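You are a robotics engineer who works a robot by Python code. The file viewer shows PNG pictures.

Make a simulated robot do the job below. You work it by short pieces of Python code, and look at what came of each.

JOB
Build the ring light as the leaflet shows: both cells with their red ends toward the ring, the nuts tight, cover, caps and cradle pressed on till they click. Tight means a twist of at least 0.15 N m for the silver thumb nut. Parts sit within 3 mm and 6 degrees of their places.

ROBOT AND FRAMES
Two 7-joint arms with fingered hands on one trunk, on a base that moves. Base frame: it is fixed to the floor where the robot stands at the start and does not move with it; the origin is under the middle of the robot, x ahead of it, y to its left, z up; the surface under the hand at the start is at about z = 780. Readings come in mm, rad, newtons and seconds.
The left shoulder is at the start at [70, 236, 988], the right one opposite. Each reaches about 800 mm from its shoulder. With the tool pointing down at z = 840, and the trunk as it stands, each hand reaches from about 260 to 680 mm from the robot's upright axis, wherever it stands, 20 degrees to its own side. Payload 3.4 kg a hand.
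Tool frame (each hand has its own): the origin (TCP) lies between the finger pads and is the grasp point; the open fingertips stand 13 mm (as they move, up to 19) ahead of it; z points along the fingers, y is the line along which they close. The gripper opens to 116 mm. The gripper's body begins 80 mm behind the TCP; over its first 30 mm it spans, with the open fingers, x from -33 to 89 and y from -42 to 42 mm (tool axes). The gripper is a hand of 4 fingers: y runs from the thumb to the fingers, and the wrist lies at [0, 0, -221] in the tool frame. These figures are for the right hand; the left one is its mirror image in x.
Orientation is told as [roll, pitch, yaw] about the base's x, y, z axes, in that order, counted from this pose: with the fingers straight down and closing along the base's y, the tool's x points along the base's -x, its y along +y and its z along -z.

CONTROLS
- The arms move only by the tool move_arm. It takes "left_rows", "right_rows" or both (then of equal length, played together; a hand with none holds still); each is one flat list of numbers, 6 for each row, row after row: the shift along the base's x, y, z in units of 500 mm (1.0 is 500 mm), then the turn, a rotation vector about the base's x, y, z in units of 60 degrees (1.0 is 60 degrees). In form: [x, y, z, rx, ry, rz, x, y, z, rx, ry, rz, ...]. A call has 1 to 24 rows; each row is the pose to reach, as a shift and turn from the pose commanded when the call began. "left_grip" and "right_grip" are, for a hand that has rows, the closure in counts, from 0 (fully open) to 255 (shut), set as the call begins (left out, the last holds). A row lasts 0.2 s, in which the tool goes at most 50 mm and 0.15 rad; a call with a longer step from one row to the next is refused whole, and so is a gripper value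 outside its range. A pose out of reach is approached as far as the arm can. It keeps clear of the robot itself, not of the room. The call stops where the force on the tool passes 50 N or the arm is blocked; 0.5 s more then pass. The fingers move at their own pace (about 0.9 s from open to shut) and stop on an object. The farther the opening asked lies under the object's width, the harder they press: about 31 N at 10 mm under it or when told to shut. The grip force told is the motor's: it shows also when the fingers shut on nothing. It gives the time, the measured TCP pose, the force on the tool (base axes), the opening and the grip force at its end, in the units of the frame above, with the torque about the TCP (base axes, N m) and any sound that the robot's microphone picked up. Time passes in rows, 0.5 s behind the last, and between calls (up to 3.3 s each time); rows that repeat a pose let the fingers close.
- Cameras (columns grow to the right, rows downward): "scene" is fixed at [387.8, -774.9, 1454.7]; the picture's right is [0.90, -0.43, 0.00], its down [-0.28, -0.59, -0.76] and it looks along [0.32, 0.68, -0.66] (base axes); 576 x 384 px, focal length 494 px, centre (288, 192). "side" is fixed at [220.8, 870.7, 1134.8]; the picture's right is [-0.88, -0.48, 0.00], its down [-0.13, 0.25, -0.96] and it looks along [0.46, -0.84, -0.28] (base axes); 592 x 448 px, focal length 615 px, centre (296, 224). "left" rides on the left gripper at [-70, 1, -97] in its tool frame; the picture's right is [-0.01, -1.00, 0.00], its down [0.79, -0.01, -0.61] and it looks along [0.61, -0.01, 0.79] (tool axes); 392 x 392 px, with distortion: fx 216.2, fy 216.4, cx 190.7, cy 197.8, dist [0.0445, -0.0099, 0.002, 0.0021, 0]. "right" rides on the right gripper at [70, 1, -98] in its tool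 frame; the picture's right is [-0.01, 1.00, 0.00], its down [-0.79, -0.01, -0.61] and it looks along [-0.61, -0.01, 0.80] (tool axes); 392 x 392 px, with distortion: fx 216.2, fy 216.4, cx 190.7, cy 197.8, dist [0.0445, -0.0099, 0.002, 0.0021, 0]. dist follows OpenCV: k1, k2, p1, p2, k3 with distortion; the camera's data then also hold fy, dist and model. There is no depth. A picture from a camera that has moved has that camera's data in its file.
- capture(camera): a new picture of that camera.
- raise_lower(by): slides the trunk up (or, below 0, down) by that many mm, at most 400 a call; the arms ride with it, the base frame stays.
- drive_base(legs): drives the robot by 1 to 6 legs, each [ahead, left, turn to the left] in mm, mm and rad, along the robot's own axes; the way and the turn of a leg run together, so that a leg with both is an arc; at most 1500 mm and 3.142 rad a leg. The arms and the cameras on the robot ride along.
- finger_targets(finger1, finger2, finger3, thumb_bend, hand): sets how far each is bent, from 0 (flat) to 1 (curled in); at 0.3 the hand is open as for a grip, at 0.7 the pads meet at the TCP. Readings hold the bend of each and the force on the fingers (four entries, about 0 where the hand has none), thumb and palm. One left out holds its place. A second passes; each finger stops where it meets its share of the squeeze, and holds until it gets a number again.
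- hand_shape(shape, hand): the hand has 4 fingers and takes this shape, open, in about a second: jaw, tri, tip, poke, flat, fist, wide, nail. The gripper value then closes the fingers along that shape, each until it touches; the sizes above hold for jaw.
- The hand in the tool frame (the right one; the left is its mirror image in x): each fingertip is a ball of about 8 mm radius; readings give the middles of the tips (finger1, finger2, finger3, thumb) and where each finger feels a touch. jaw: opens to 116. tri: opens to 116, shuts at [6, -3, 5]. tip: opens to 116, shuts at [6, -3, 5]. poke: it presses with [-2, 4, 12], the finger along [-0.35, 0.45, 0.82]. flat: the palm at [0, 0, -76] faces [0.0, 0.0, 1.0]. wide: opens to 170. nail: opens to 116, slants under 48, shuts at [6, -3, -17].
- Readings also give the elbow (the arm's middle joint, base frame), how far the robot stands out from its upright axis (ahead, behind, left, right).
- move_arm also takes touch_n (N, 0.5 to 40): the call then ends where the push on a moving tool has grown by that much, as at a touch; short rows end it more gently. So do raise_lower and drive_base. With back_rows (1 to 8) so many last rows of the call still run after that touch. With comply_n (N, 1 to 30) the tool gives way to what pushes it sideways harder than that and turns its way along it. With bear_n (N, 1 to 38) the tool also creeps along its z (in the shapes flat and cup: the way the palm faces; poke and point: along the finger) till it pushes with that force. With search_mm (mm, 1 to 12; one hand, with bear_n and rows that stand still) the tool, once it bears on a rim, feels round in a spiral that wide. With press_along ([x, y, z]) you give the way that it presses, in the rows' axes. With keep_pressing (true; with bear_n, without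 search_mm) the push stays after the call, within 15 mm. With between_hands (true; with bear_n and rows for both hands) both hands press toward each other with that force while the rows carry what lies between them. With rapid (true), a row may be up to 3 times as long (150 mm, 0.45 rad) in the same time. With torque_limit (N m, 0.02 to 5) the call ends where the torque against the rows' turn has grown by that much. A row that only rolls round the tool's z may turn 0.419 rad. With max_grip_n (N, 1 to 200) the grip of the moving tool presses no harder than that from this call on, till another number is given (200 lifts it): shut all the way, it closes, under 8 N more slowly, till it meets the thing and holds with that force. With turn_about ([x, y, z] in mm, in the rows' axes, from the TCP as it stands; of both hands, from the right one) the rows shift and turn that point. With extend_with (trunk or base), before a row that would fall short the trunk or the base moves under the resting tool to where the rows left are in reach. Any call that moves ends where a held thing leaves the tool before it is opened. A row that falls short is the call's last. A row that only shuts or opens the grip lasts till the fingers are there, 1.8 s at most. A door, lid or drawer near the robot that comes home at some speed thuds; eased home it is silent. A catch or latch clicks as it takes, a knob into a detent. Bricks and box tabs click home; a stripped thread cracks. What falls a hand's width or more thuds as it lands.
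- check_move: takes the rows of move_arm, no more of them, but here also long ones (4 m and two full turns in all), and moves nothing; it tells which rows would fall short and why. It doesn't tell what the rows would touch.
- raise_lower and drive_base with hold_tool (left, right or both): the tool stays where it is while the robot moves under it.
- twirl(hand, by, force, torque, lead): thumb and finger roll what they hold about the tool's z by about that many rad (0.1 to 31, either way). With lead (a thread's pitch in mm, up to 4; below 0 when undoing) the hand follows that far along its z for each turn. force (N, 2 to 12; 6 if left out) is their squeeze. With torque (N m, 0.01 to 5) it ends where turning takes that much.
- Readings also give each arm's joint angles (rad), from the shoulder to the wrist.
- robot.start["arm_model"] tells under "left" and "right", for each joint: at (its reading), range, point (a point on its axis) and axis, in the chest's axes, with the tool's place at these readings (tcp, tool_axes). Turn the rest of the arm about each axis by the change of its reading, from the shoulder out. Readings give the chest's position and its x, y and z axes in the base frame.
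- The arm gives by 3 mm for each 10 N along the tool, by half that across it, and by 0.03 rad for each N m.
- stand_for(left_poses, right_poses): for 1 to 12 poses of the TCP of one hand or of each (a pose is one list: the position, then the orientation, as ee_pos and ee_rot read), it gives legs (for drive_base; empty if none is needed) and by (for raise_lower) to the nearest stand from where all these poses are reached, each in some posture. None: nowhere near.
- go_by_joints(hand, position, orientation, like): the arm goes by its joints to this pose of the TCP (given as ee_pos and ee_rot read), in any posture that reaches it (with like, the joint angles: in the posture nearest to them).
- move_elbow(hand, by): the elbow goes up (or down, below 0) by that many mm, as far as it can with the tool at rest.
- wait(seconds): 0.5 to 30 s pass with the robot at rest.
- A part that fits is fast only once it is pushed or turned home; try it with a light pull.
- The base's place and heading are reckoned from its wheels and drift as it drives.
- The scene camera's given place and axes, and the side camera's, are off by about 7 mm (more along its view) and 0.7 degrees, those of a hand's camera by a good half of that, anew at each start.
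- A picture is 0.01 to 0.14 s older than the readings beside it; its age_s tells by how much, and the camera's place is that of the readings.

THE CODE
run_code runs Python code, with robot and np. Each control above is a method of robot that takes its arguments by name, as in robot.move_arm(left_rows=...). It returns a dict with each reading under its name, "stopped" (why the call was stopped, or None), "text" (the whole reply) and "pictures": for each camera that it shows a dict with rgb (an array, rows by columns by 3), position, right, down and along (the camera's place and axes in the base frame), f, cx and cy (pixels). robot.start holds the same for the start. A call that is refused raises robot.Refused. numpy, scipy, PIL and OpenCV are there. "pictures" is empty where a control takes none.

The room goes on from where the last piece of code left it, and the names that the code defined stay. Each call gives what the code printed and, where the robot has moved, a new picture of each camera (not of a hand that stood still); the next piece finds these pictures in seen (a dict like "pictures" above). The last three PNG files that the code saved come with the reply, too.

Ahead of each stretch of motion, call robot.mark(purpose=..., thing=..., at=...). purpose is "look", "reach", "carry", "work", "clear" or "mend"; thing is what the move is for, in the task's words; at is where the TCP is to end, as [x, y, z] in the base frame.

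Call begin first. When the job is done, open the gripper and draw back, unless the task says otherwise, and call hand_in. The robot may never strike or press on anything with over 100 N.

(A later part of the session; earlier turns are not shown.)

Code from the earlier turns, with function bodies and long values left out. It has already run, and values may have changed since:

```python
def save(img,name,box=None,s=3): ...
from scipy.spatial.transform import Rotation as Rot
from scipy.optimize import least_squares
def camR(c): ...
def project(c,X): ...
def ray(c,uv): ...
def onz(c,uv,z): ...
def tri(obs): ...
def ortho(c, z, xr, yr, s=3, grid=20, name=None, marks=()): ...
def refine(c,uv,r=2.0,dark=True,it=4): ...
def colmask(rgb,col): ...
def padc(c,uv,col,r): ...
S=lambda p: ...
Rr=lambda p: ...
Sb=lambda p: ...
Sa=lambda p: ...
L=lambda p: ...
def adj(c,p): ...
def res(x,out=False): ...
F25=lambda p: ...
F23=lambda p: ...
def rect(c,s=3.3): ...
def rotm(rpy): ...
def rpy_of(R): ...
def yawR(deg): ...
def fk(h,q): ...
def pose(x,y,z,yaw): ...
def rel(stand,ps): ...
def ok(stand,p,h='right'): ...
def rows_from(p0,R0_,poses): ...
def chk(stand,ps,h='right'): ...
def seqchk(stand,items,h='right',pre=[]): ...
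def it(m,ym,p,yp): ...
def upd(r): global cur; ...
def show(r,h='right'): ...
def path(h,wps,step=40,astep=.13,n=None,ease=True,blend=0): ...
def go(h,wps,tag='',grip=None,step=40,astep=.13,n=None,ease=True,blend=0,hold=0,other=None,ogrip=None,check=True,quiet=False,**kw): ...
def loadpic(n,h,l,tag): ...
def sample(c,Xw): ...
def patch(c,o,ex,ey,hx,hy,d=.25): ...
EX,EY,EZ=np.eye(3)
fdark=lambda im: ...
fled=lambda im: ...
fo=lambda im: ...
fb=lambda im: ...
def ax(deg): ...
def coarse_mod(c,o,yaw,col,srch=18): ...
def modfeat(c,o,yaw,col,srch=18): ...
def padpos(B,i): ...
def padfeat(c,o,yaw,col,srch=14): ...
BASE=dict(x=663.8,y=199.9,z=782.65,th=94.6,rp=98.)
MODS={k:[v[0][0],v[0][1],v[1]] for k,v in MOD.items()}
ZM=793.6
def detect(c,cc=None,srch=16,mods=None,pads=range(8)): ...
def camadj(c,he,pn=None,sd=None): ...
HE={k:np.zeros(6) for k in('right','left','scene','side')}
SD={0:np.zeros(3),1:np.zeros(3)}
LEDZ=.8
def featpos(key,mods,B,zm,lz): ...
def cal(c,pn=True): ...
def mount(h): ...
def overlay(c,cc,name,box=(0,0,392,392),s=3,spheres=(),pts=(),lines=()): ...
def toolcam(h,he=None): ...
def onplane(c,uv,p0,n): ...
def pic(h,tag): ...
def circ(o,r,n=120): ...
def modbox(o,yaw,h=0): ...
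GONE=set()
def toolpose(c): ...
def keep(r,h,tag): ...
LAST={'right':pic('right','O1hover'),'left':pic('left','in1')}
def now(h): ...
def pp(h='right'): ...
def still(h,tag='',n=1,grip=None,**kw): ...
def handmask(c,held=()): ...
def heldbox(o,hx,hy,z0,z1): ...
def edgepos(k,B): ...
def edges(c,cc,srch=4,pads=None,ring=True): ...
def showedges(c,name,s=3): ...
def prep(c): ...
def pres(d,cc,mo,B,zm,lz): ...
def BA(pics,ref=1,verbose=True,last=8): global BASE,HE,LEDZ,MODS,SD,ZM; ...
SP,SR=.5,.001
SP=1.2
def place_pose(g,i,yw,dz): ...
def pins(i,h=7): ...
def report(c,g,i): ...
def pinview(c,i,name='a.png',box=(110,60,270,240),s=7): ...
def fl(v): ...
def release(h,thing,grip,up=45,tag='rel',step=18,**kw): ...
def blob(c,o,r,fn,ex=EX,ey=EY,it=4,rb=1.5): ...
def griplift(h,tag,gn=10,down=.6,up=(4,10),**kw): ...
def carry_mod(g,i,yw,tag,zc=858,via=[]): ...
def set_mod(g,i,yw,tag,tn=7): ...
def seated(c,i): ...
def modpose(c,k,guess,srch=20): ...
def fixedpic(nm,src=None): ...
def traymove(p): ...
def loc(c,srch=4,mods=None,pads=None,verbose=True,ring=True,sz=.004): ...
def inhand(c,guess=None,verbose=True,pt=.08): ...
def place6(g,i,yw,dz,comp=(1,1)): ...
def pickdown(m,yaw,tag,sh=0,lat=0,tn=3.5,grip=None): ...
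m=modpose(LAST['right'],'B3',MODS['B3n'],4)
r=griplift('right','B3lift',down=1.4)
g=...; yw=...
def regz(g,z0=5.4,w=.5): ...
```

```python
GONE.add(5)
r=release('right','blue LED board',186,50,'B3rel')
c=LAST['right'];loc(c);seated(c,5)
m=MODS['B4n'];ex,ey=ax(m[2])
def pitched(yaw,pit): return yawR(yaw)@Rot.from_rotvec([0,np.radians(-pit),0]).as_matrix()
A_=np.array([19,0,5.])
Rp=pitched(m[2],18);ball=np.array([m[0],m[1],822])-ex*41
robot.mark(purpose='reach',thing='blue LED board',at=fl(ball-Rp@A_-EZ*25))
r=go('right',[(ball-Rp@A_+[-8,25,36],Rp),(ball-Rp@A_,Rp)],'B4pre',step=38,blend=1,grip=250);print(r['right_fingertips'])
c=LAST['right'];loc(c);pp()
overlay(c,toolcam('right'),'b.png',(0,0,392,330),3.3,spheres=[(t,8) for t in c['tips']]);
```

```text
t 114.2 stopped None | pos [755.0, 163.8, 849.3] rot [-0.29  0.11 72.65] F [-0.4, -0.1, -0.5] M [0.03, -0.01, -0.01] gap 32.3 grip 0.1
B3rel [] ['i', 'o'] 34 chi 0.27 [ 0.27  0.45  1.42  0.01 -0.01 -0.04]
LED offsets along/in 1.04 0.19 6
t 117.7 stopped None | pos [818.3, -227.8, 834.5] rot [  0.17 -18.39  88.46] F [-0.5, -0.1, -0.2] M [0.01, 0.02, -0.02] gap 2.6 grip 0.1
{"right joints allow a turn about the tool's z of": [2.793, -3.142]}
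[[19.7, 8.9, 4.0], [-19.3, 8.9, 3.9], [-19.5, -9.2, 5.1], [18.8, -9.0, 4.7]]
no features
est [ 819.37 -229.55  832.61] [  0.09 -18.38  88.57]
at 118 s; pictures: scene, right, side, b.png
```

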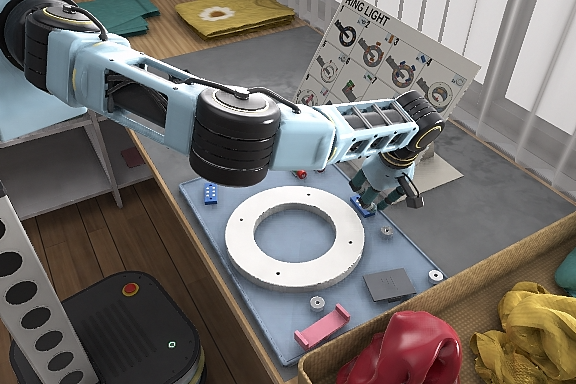

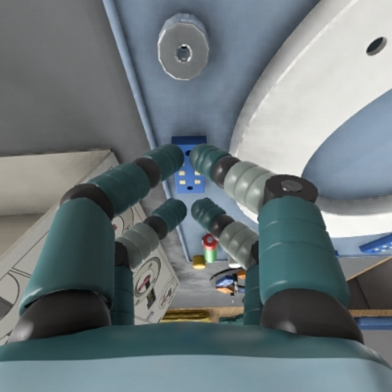

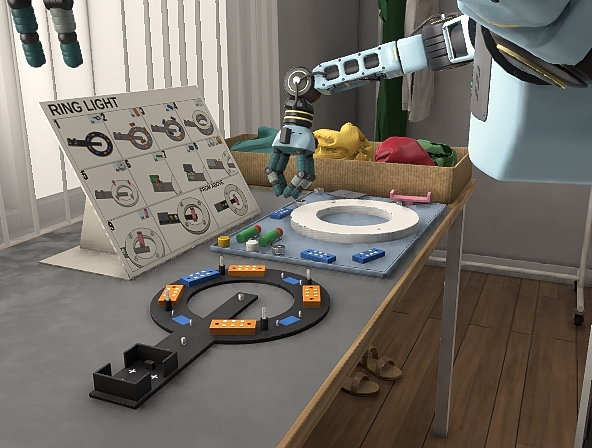

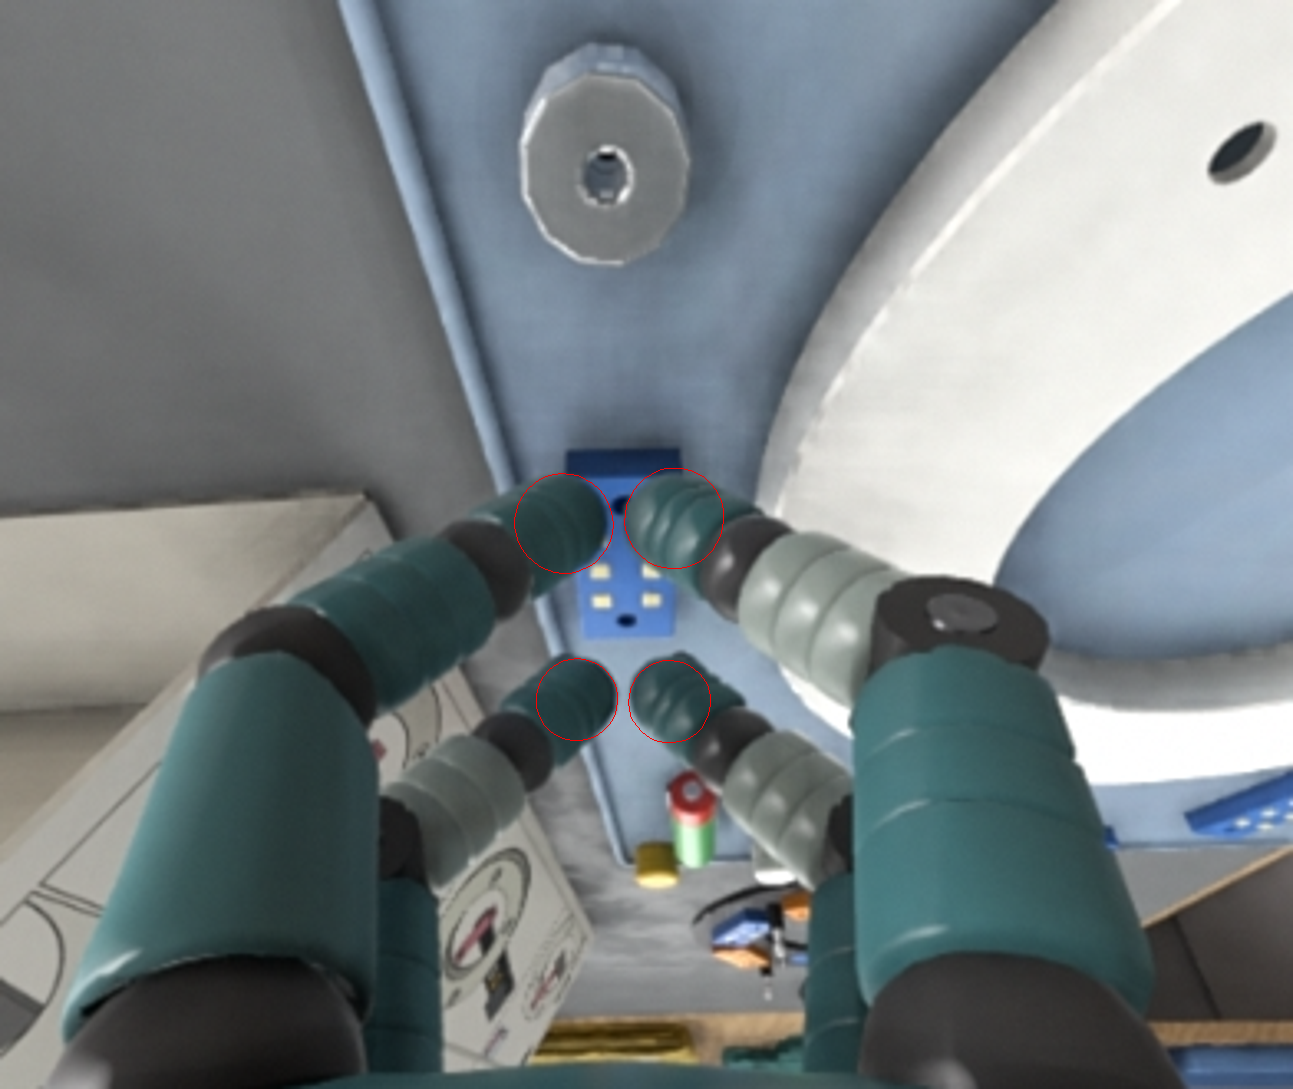

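```python
c=LAST['right'];cc=cal(c)
print('pred far hole',project(cc,np.array([m[0],m[1],ZM])+ex*20),'seen',np.array([627,620])/3.3-.5,'near edge',project(cc,np.array([m[0],m[1],ZM])-ex*28),476/3.3-.5)
b0=np.array([m[0],m[1],0])-ex*41;zb=ZM+2.2
def bp(x,y,z,yaw): R=pitched(yaw,18);return(np.array([x,y,z])-R@A_,R)
robot.mark(purpose='work',thing='blue LED board',at=fl(bp(810.5,-166,zb,94)[0]))
r=go('right',[bp(b0[0],b0[1],zb+8,89),bp(b0[0],b0[1]+1,zb,89),bp(819,-215,zb,90),bp(810.5,-166,zb,94)],'B4push',step=8,ease=True)
c=LAST['right'];GONE.add('B4n');loc(c);pp();save(c['rgb'],'a.png',(60,60,330,290),4.5)
```

```text
pred far hole [188.99 187.9 ] seen [189.5  187.38] near edge [187.37 144.61] 143.74242424242425
t 120.9 stopped None | pos [808.7, -147.7, 810.2] rot [  0.34 -17.99  93.85] F [-1.0, -0.2, -0.5] M [-0.02, 0.01, -0.01] gap 2.6 grip 0.0
{"right joints allow a turn about the tool's z of": [2.618, -3.142]}
no features
est [ 809.15 -149.61  808.23] [  0.36 -17.91  93.9 ]
at 121 s; pictures: scene, right, side, a.png
```

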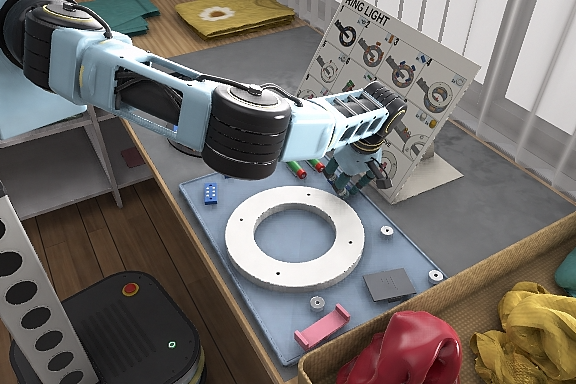

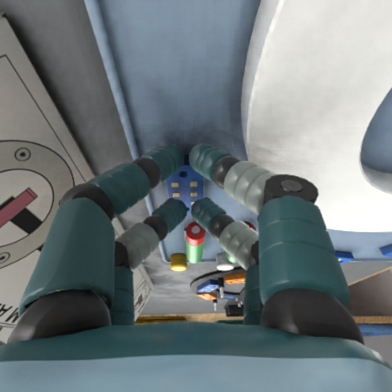

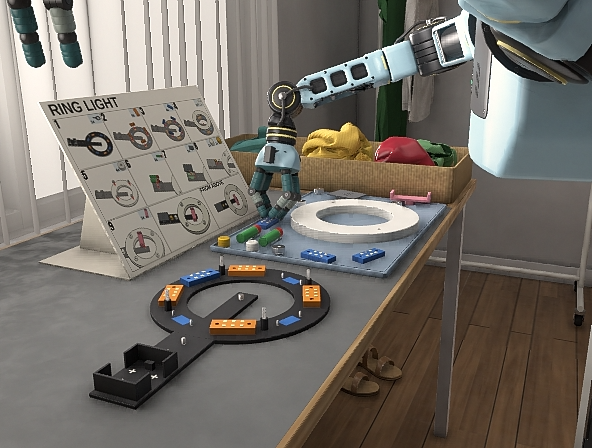

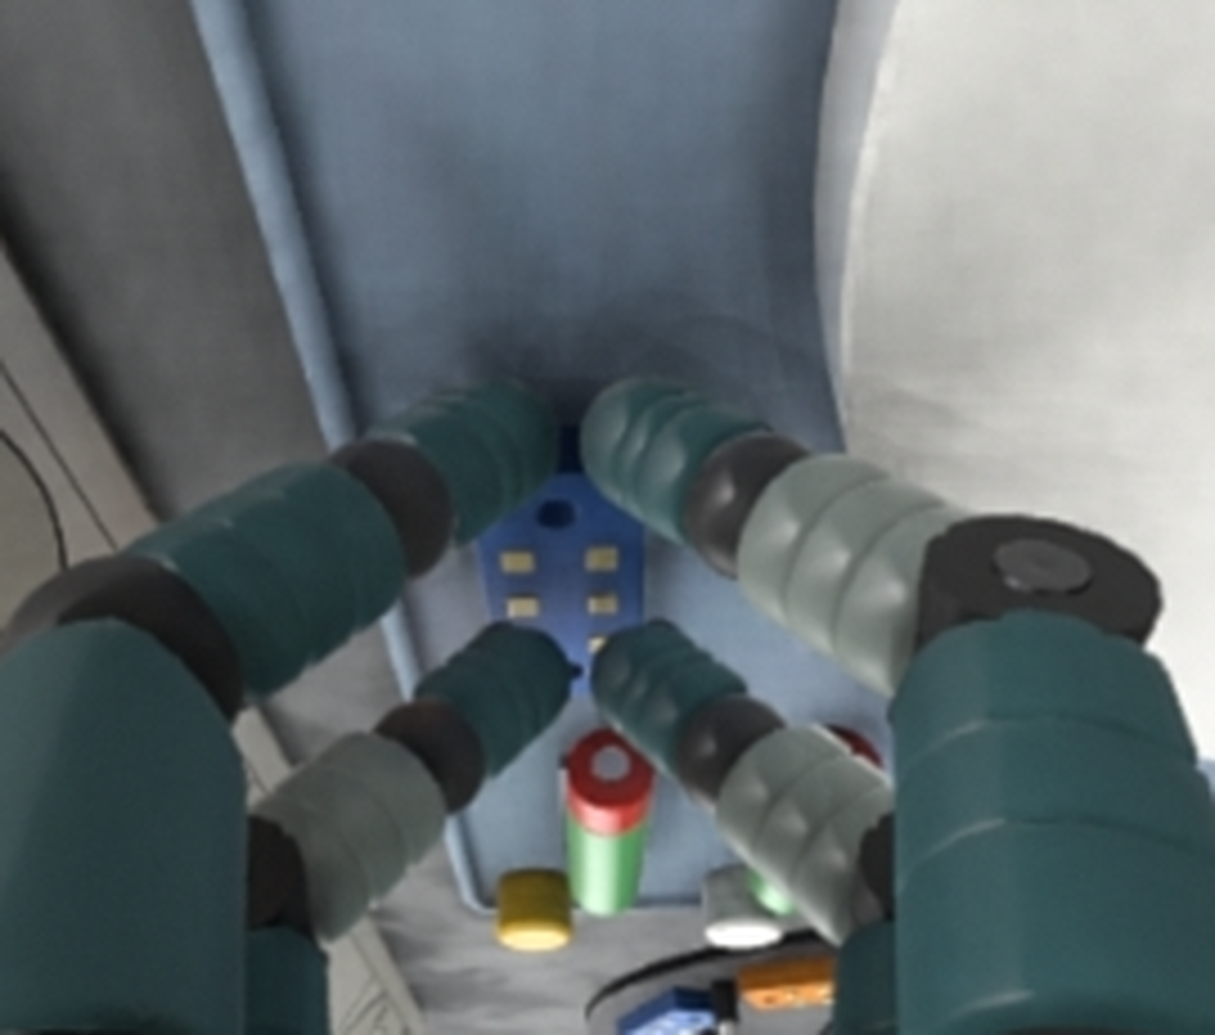

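```python
robot.mark(purpose='reach',thing='blue LED board',at=[809,-128,800])
p,R=now('right')
r=go('right',[(p+[0,-1.5,10],None),((809.5,-127,818),95)],'B4pre2',step=12,astep=.1,grip=190,blend=.5)
c=LAST['right'];loc(c);pp();m=modpose(c,'B4',[810,-130,95],8);print(m)
ortho(cal(c),ZM-4,(750,860),(-190,-60),7,10,'a.png');
```

```text
t 122.8 stopped None | pos [809.0, -126.1, 819.4] rot [-0.11  0.11 95.23] F [0.2, -0.4, 0.2] M [0.03, 0.0, -0.01] gap 29.1 grip 0.1
{"right joints allow a turn about the tool's z of": [2.269, -3.665]}
no features
est [ 811.08 -125.68  817.6 ] [-0.23  0.16 95.3 ]
[ 811.62 -129.73   94.7 ]
at 123 s; pictures: scene, right, side, a.png
```

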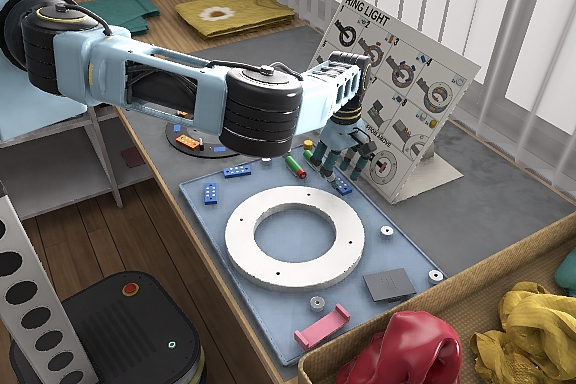

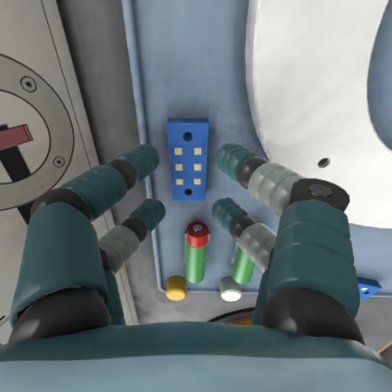

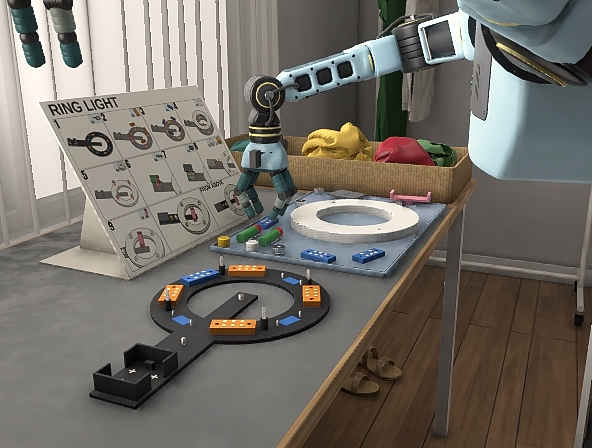

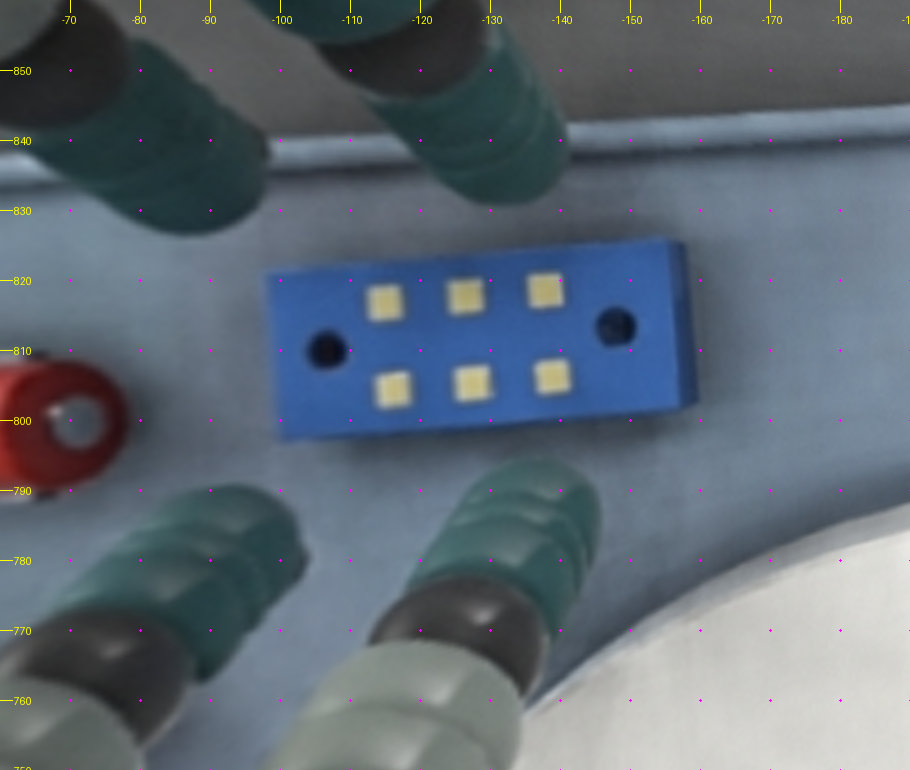

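```python
ex,ey=ax(m[2]);G=np.array([m[0],m[1],0])+ex*3;Rt=yawR(m[2]);p,R=now('right')
ps=[(G+ey*l+EZ*z,Rt) for l,z in((1,812),(1,807.5),(1.8,805),(3.2,803),(4,801),(4,799),(4,797))]
r=upd(robot.move_arm(right_rows=rows_from(p,R,ps),touch_n=3.5));keep(r,'right','B4down');show(r);print(r['right_fingertips'],r.get('right_touch'))
g=inhand(LAST['right'],[3,-2,5,0,0,0])
if g[2]<6.2:
    robot.mark(purpose='carry',thing='blue LED board',at=fl(padpos(BASE,3)[0]+EZ*13))
    r=griplift('right','B4lift',down=max(.5,g[2]-4.3));g=inhand(LAST['right'],g)
```

```text
t 124.9 stopped stopped in row 7 (right hand): the force on the tool changed by as much as was asked; the commanded pose now lies on the row's line, as far along as the tool got | pos [805.7, -127.4, 802.0] rot [ 0.29 -0.17 94.71] F [-0.2, 0.3, 0.1] M [0.0, 0.02, 0.04] gap 29.2 grip 0.0
[[18.5, 22.7, 5.4], [-19.5, 23.0, 5.5], [-18.8, -22.3, 5.4], [19.3, -22.8, 5.1]] None
inhand [ 1.6  -3.06  6.26] [ 0.26 -0.92 -0.27] n 8 rms 0.08 score 0.90
at 125 s; pictures: scene, right, side
```

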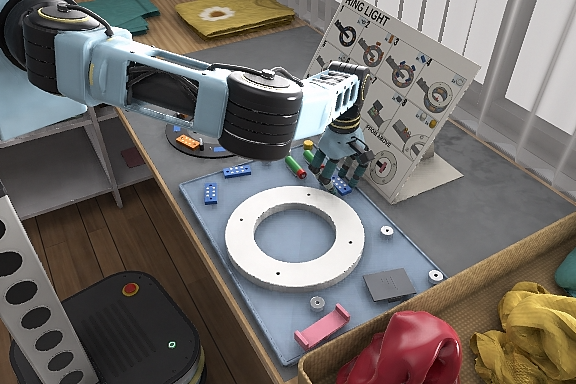

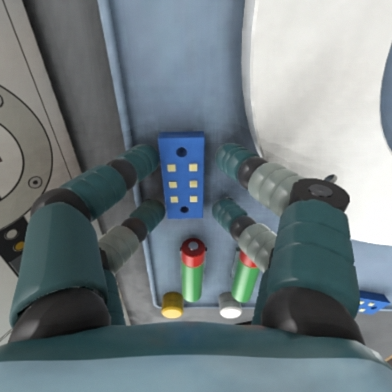

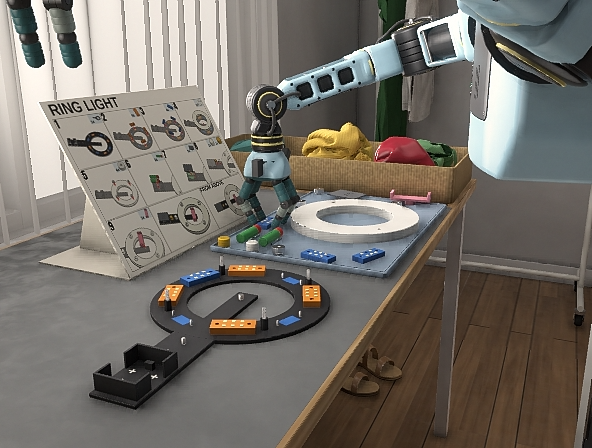

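```python
robot.mark(purpose='carry',thing='blue LED board',at=fl(padpos(BASE,3)[0]+EZ*13))
r=griplift('right','B4lift',down=1.2);g=inhand(LAST['right'],[2,0,5.5,0,0,0])
if abs(np.degrees(g[3]))<5 and r['right_finger_gap']>19:
    yw=padpos(BASE,3)[1]-180;print(yw)
    g=carry_mod(g,3,yw,'B4low')
```

```text
t 126.3 stopped None | pos [805.0, -127.0, 811.5] rot [ 0.29 -0.17 94.71] F [0.7, 0.6, 0.3] M [0.05, 0.01, 0.0] gap 20.3 grip 9.3
[[18.7, 17.4, 4.5], [-19.5, 18.0, 4.8], [-18.8, -16.1, 4.1], [19.0, -16.7, 4.0]] [[19.5, 11.8, 5.0], [-19.8, 11.7, 5.5], [-19.3, -11.6, 5.0], [19.2, -12.2, 4.5]]
inhand [1.4  0.03 5.93] [ 2.28 -0.2   0.21] n 8 rms 0.09 score 0.88
161.84925772836334
t 129.4 stopped None | pos [630.1, 99.9, 813.0] rot [ -0.06  -0.34 162.15] F [-0.2, 0.8, -0.2] M [-0.01, -0.01, 0.0] gap 21.3 grip 10.4
{'right_touch': [[19.0, 12.4, 5.0], [-18.9, 11.8, 6.2], [-18.4, -11.7, 4.5], [19.1, -11.8, 4.5]], "right joints allow a turn about the tool's z of": [2.618, -3.491]}
inhand [ 1.87 -0.32  5.59] [ 3.55  0.56 -0.07] n 8 rms 0.11 score 0.85
B4low [] ['i', 'o'] 25 chi 0.16 [-0.8  -0.19  0.5  -0.    0.    0.06]
est [631.64  98.56 812.12] [ -0.16  -0.26 162.28]
board vs pad: along 1.10 inward -0.79 bottom above plate 14.03 yaw 0.48 tilt [ 0.3  -3.71]
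at 129 s; pictures: scene, right, side, a.png, b.png
```

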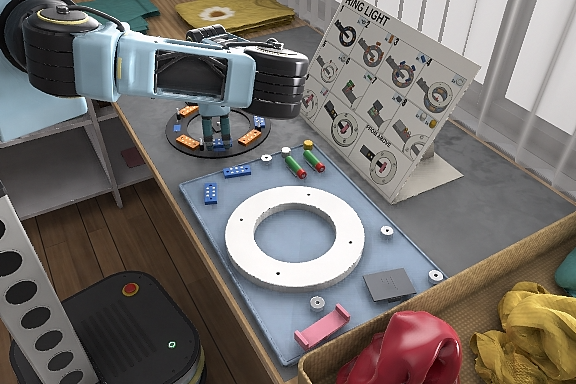

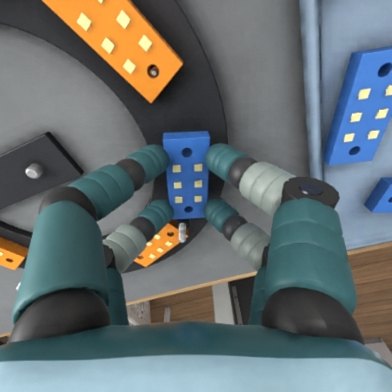

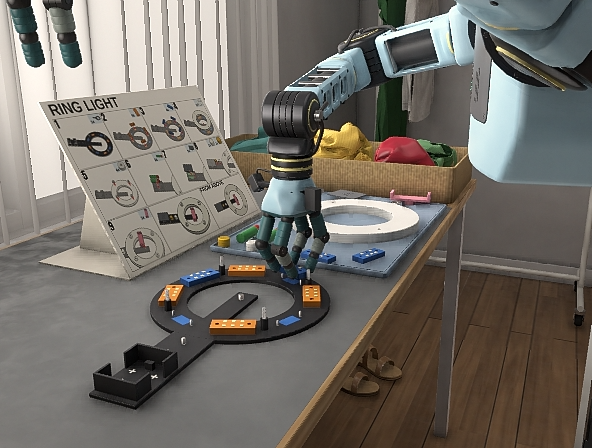

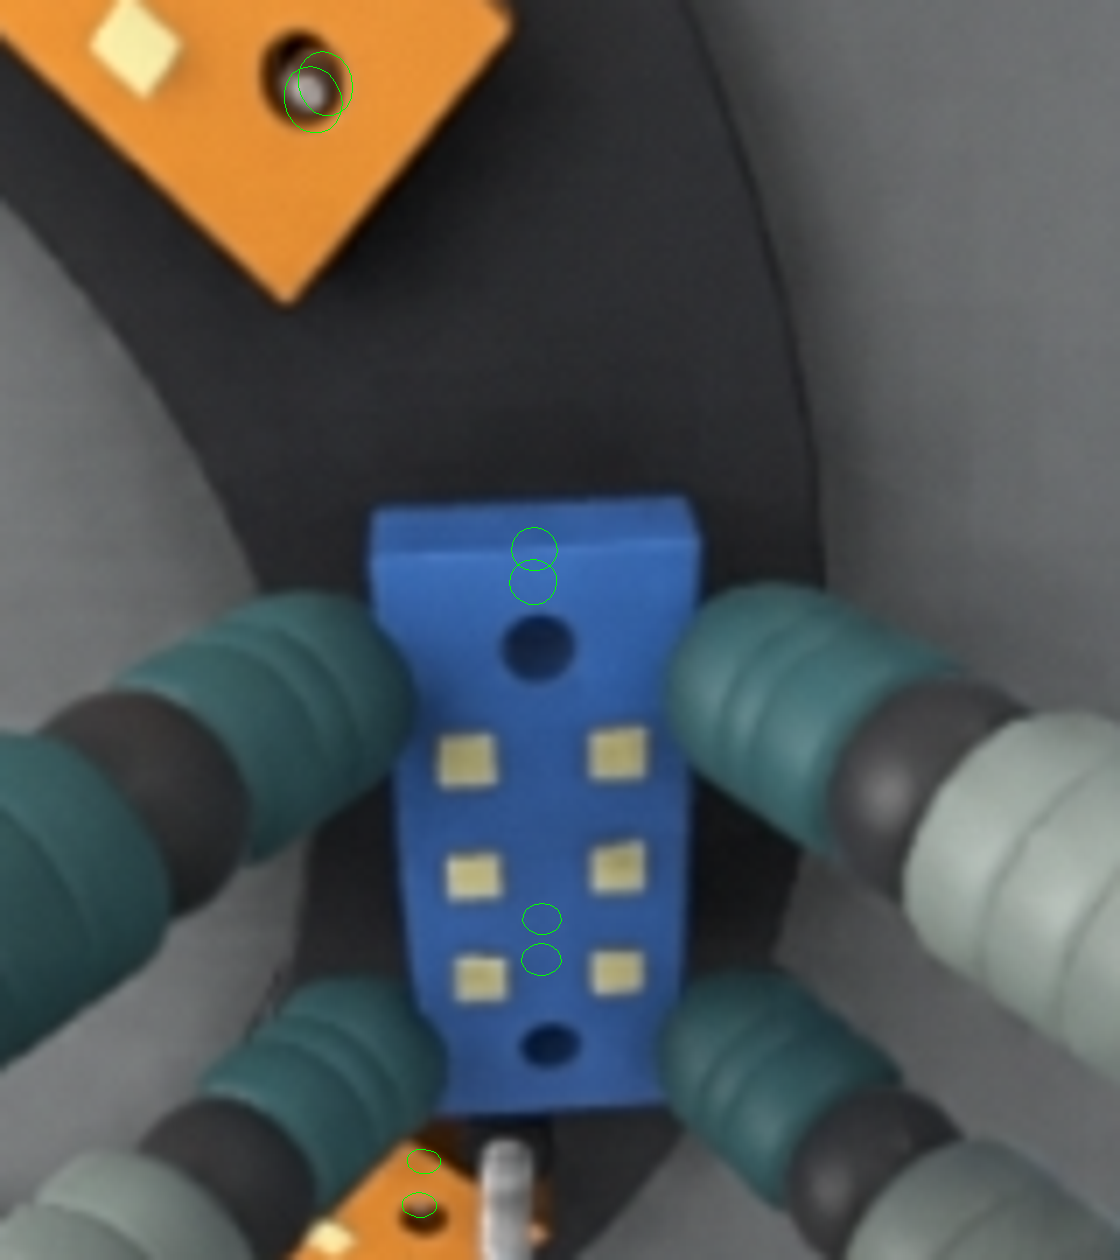

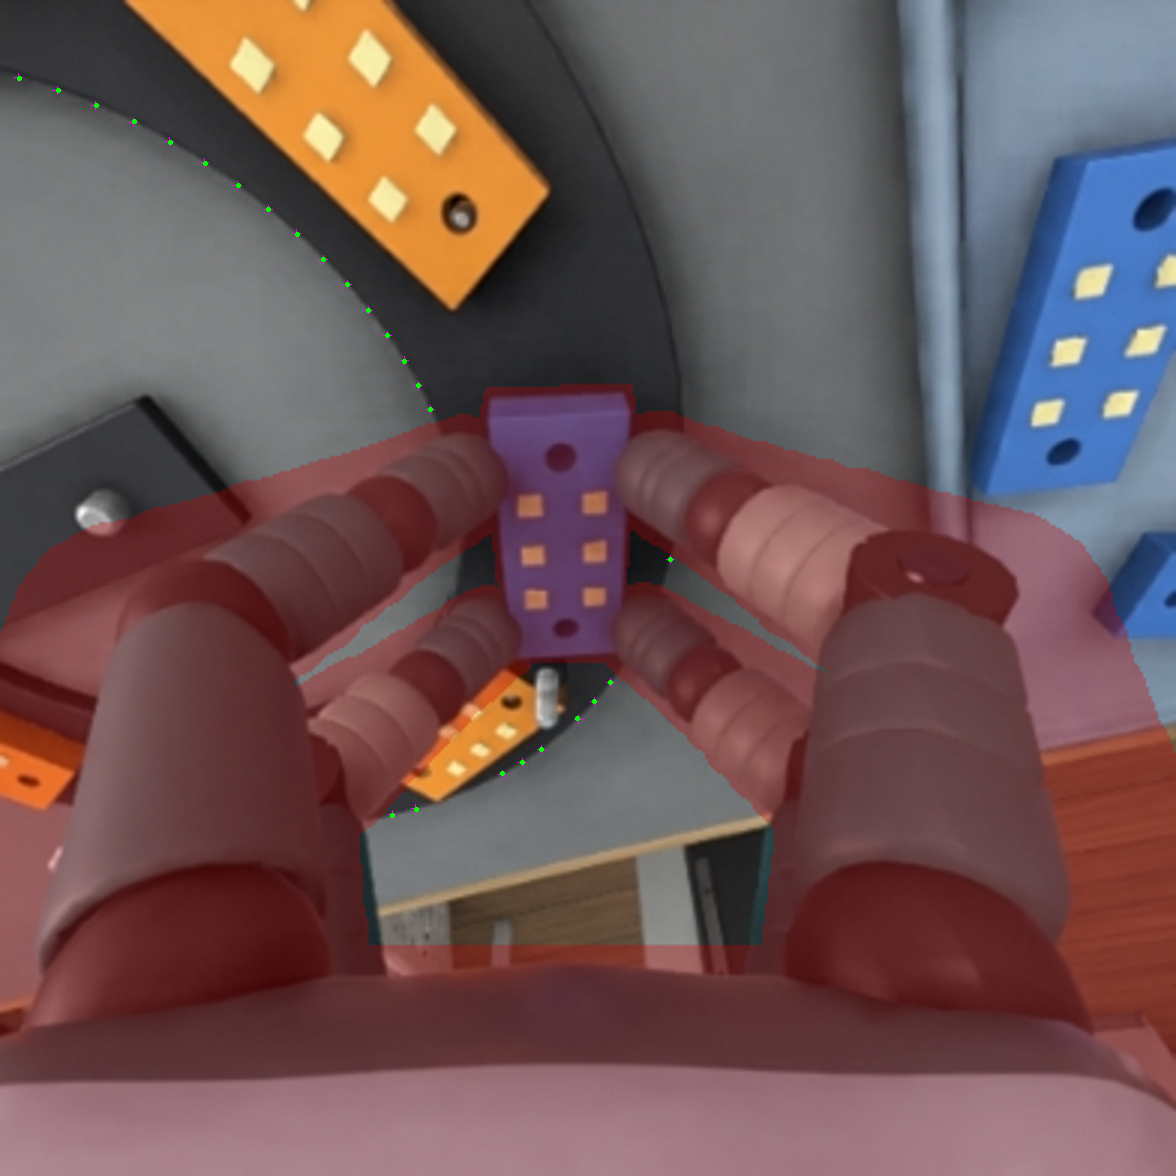

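```python
def pinobs(c,own=None,h=7.0):
    cc=cal(c);M=handmask(c,c.get('held',()));out=[]
    for i in range(8):
        if i==own:continue
        for q in pins(i,h):
            d=q-cc['position'];u=project(cc,q)
            if np.linalg.norm(d)>150 or (camR(cc)@d)[2]<30 or not(6<u[0]<386 and 6<u[1]<386) or M[int(u[1]),int(u[0])]:continue
            if -d[2]/np.linalg.norm(d)<.85:continue
            o=q.copy()
            for _ in range(4):
                im,v,A,B=patch(cc,o,EX,EY,2.2,2.2,.1);gg=im.min(2)-.8*np.ptp(im,axis=2)*(1 if i%2==0 else 0);D=np.hypot(A,B)
                top=gg[D<2].max();w=np.clip((gg/top-.5)/.3,0,1)*(D<2.1);o=o+[(w*A).sum()/w.sum(),(w*B).sum()/w.sum(),0]
            if top>50 and np.linalg.norm(o-q)<1.5:out.append((q,project(cc,o)));print('pin',i,(o-q)[:2])
    return out
def locp(c,own,extra=()):
    po=pinobs(c,own)+list(extra)
    if not po:return
    d=prep(c);mo=np.array(list(MODS.values()));d['EW']=np.where(d['EW']<3,1/.7,d['EW']);Q=np.array([a for a,b in po]);U=np.array([b for a,b in po])
    def f(n):
        cc=camadj(c,HE[c['hand']],n,SD[c['stand']]);return np.r_[pres(d,cc,mo,BASE,ZM,LEDZ),(project(cc,Q)-U).ravel()/.35,n/np.array([SP]*3+[SR,SR,.004])]
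    s=least_squares(f,c['pn'],loss='soft_l1',x_scale=[1,1,1,.002,.002,.002]);c['pn']=s.x;print('with pins',s.x*[1,1,1,57.3,57.3,57.3])
c=LAST['right'];locp(c,3);report(c,g,3)
def set_mod(g,i,yw,tag,tn=6,comp=(.4,0)):
    tp,tR=place6(g,i,yw,9,comp);tp2,_=place6(g,i,yw,-3,comp)
    r=go('right',[(tp,tR),(tp2,tR)],tag,step=2.2,astep=.02,ease=False,touch_n=tn)
    c=LAST['right'];c['held']=[heldbox(g,29,13,g[2]-1,g[2]+9)];loc(c);locp(c,i);pp();report(c,g,i);pinview(c,i)
set_mod(g,3,yw,'B4set')
```

```text
pin 4 [0.63 0.23]
with pins [-1.5  -0.41  0.38 -0.    0.   -0.22]
board vs pad: along 0.52 inward -0.87 bottom above plate 13.91 yaw 0.20 tilt [ 0.3  -3.71]
t 131.7 stopped stopped in row 8 (right hand): the force on the tool changed by as much as was asked; the commanded pose now lies on the row's line, as far along as the tool got | pos [629.6, 101.3, 799.8] rot [  1.15   0.   162.03] F [0.6, 0.5, 2.3] M [-0.01, 0.04, -0.01] gap 21.7 grip 10.0
{'right_touch': [[18.5, 11.9, 4.8], [-19.1, 11.0, 5.3], [-19.1, -12.2, 3.9], [18.8, -11.8, 4.0]], "right joints allow a turn about the tool's z of": [2.618, -3.491], 'stopped in row 8 (right hand)': "the force on the tool changed by as much as was asked; the commanded pose now lies on the row's line, as far along as the tool got"}
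B4set [] ['i', 'o'] 26 chi 0.33 [-0.29 -0.05  0.27 -0.    0.01  0.02]
pin 4 [0.33 0.22]
with pins [-0.66 -0.18  0.17  0.    0.01 -0.11]
est [630.56 100.27 799.4 ] [  1.15   0.07 161.94]
board vs pad: along -0.42 inward 0.36 bottom above plate 1.31 yaw 0.15 tilt [ 0.63 -2.4 ]
at 132 s; pictures: scene, right, side, a.png
```

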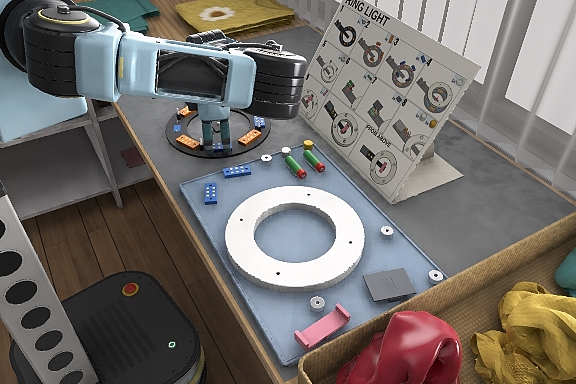

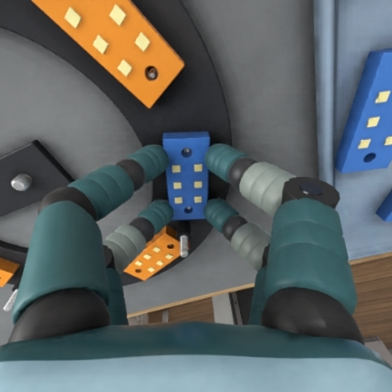

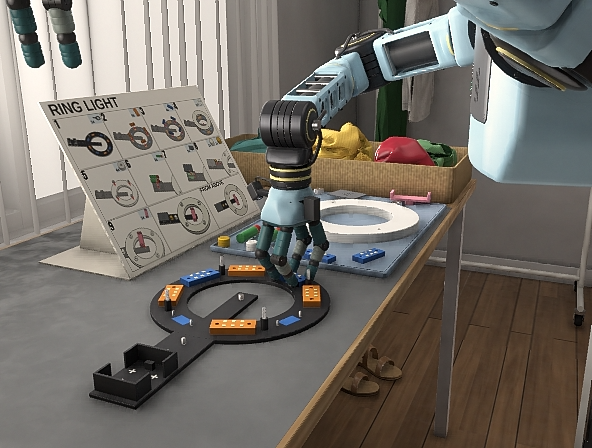

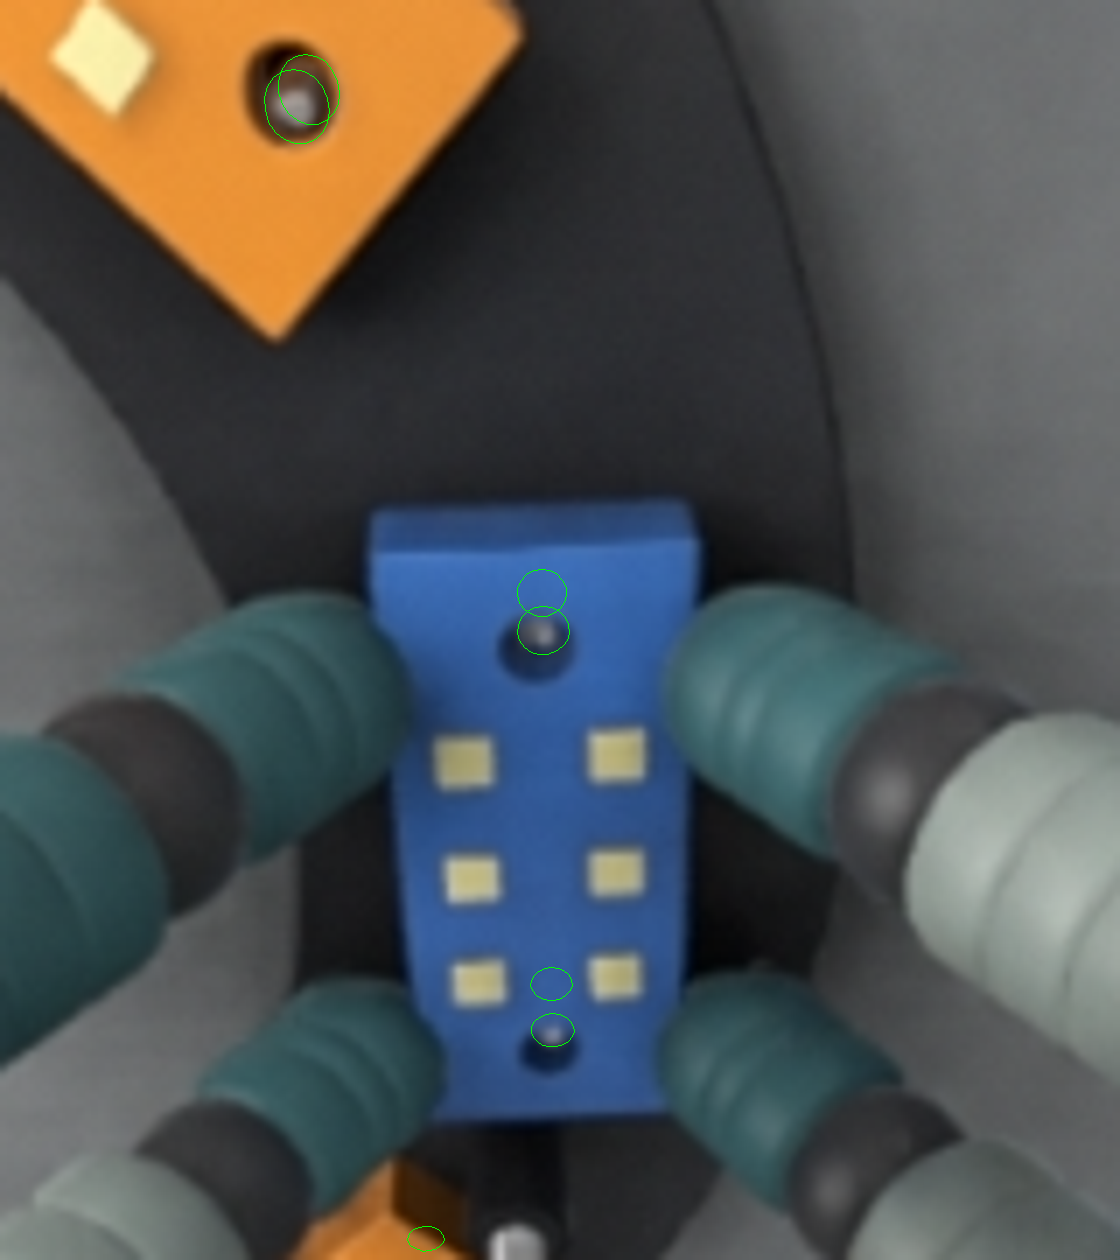

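```python
GONE.add(3)
r=release('right','blue LED board',186,48,'B4rel')
c=LAST['right'];loc(c,mods=[]);locp(c,None);seated(c,3)
m=modpose(c,'B2',MODS['B2n'],4);print(m,MODS['B2n'])
ortho(cal(pic('right','B4low')),ZM-5,(570,700),(-50,50),8,10,'a.png');ortho(cal(c),ZM-5,(540,700),(-80,50),7,10,'b.png');
```

```text
t 134.3 stopped None | pos [627.2, 101.7, 847.6] rot [  1.15   0.06 162.03] F [-1.1, -0.2, 1.1] M [0.02, 0.0, 0.02] gap 32.8 grip 0.0
B4rel [] ['i', 'o'] 34 chi 0.27 [-0.48  0.11  1.69  0.    0.01  0.03]
LED offsets along/in -0.39 0.14 6
[636.91  -1.1  168.66] [637.03  -0.33 168.8 ]
at 134 s; pictures: scene, right, side, a.png, b.png
```

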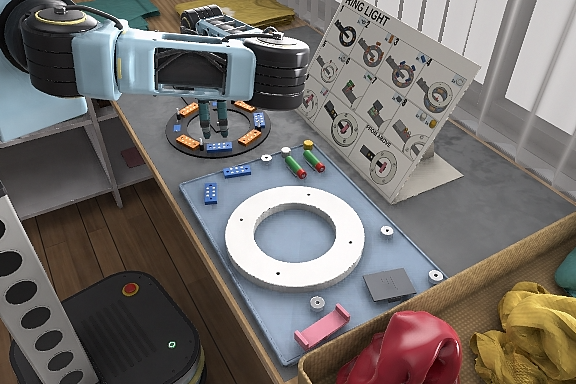

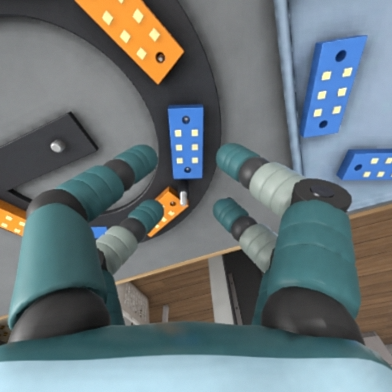

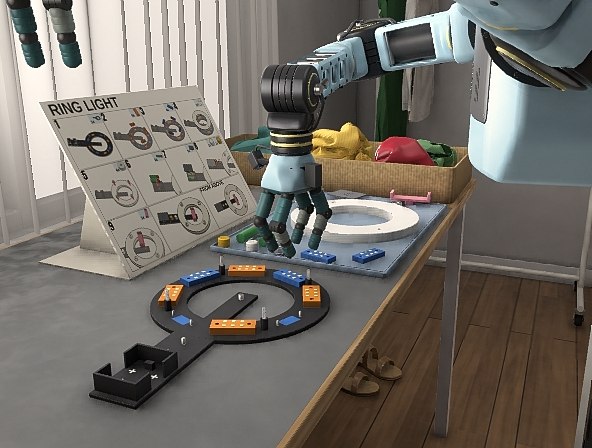

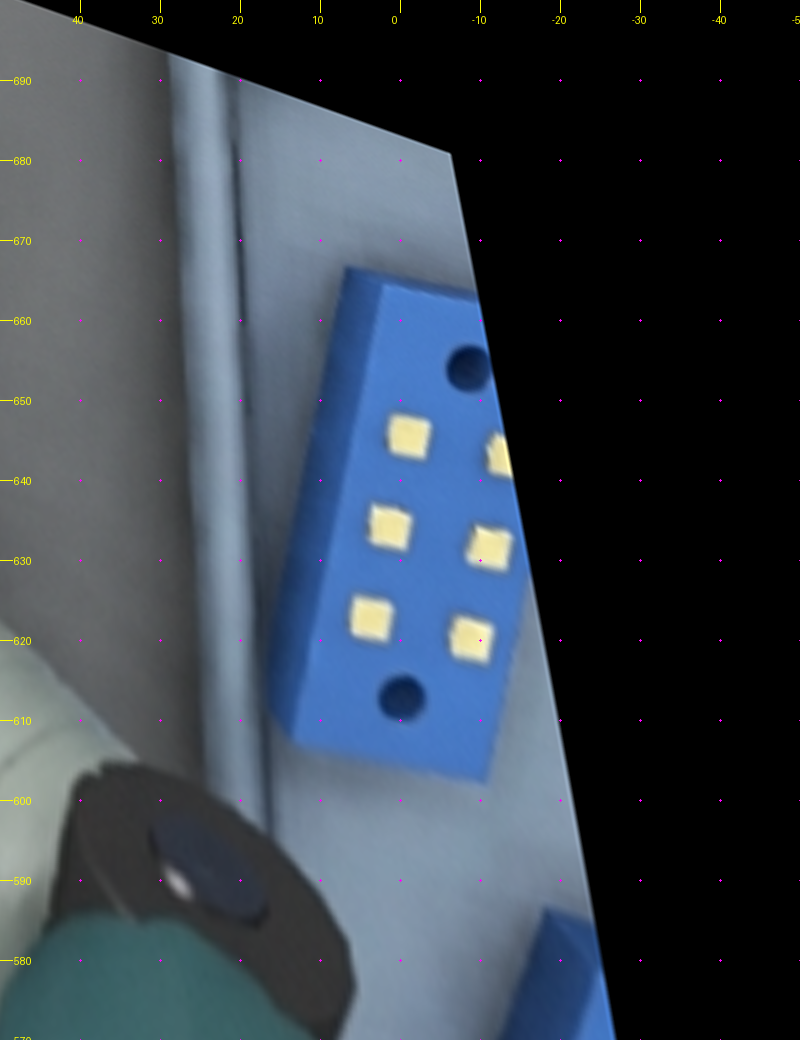

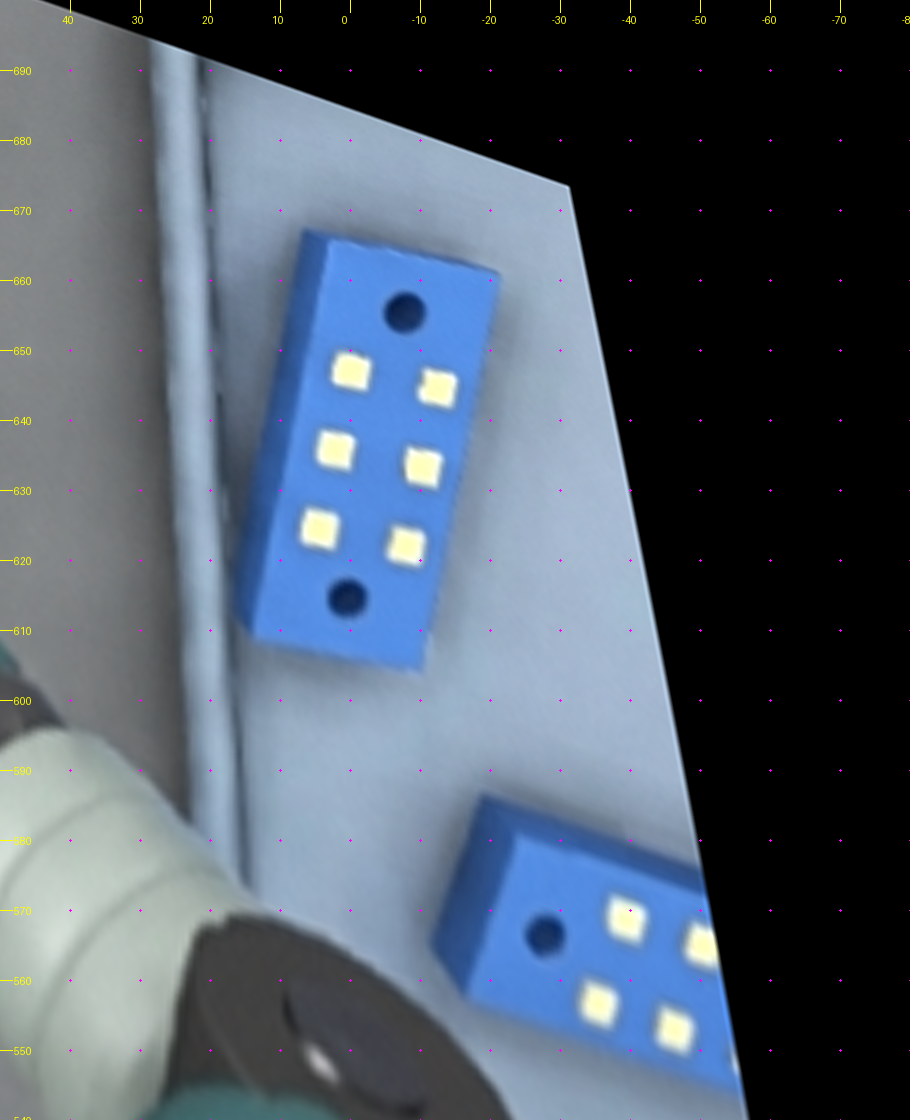

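```python
m=np.array([636.95,-.7,168.7]);ex,ey=ax(m[2]);G=np.array([m[0],m[1],0]);print(ey)
robot.mark(purpose='reach',thing='blue LED board',at=fl(G+EZ*800))
r=go('right',[(G+[0,12,845],m[2]),(G+ey*2+EZ*818,m[2])],'B2pre',step=25,blend=.7,grip=191)
c=LAST['right'];loc(c,mods=['B2n']);pp();m=modpose(c,'B2',m,4);print(m,r['right_fingertips'])
ex,ey=ax(m[2]);G=np.array([m[0],m[1],0]);zr=ZM+9.3
robot.mark(purpose='work',thing='blue LED board',at=fl(G+ey*13+EZ*zr))
r=go('right',[(G+ey*2.2+EZ*(zr+4),m[2]),(G+ey*2.4+EZ*zr,m[2]),(G+ey*13.5+EZ*zr,181)],'B2rake',step=3.5,astep=.05,ease=False)
c=LAST['right'];GONE.add('B2n');loc(c);pp();m=modpose(c,'B2',[635,-10,180],7);print(m);g=inhand(c,[0,-4,9,0,0,0]);save(c['rgb'],'a.png',(100,40,300,250),5)
```

```text
[-0.2  -0.98  0.  ]
t 136.1 stopped None | pos [635.5, -2.9, 818.1] rot [  0.06   0.11 168.34] F [0.9, -0.6, 0.8] M [-0.02, 0.01, -0.01] gap 28.8 grip 0.0
{"right joints allow a turn about the tool's z of": [2.967, -3.142]}
no features
est [637.31  -3.65 817.63] [  0.17   0.14 168.41]
None [[18.7, 21.8, 3.4], [-19.0, 21.4, 3.5], [-19.4, -23.4, 2.8], [19.6, -21.8, 4.8]]
Traceback (most recent call last):
  File "code74", line 6, in <module>
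    ex,ey=ax(m[2]);G=np.array([m[0],m[1],0]);zr=ZM+9.3
             ~^^^
TypeError: 'NoneType' object is not subscriptable
at 136 s; pictures: scene, right, side
```

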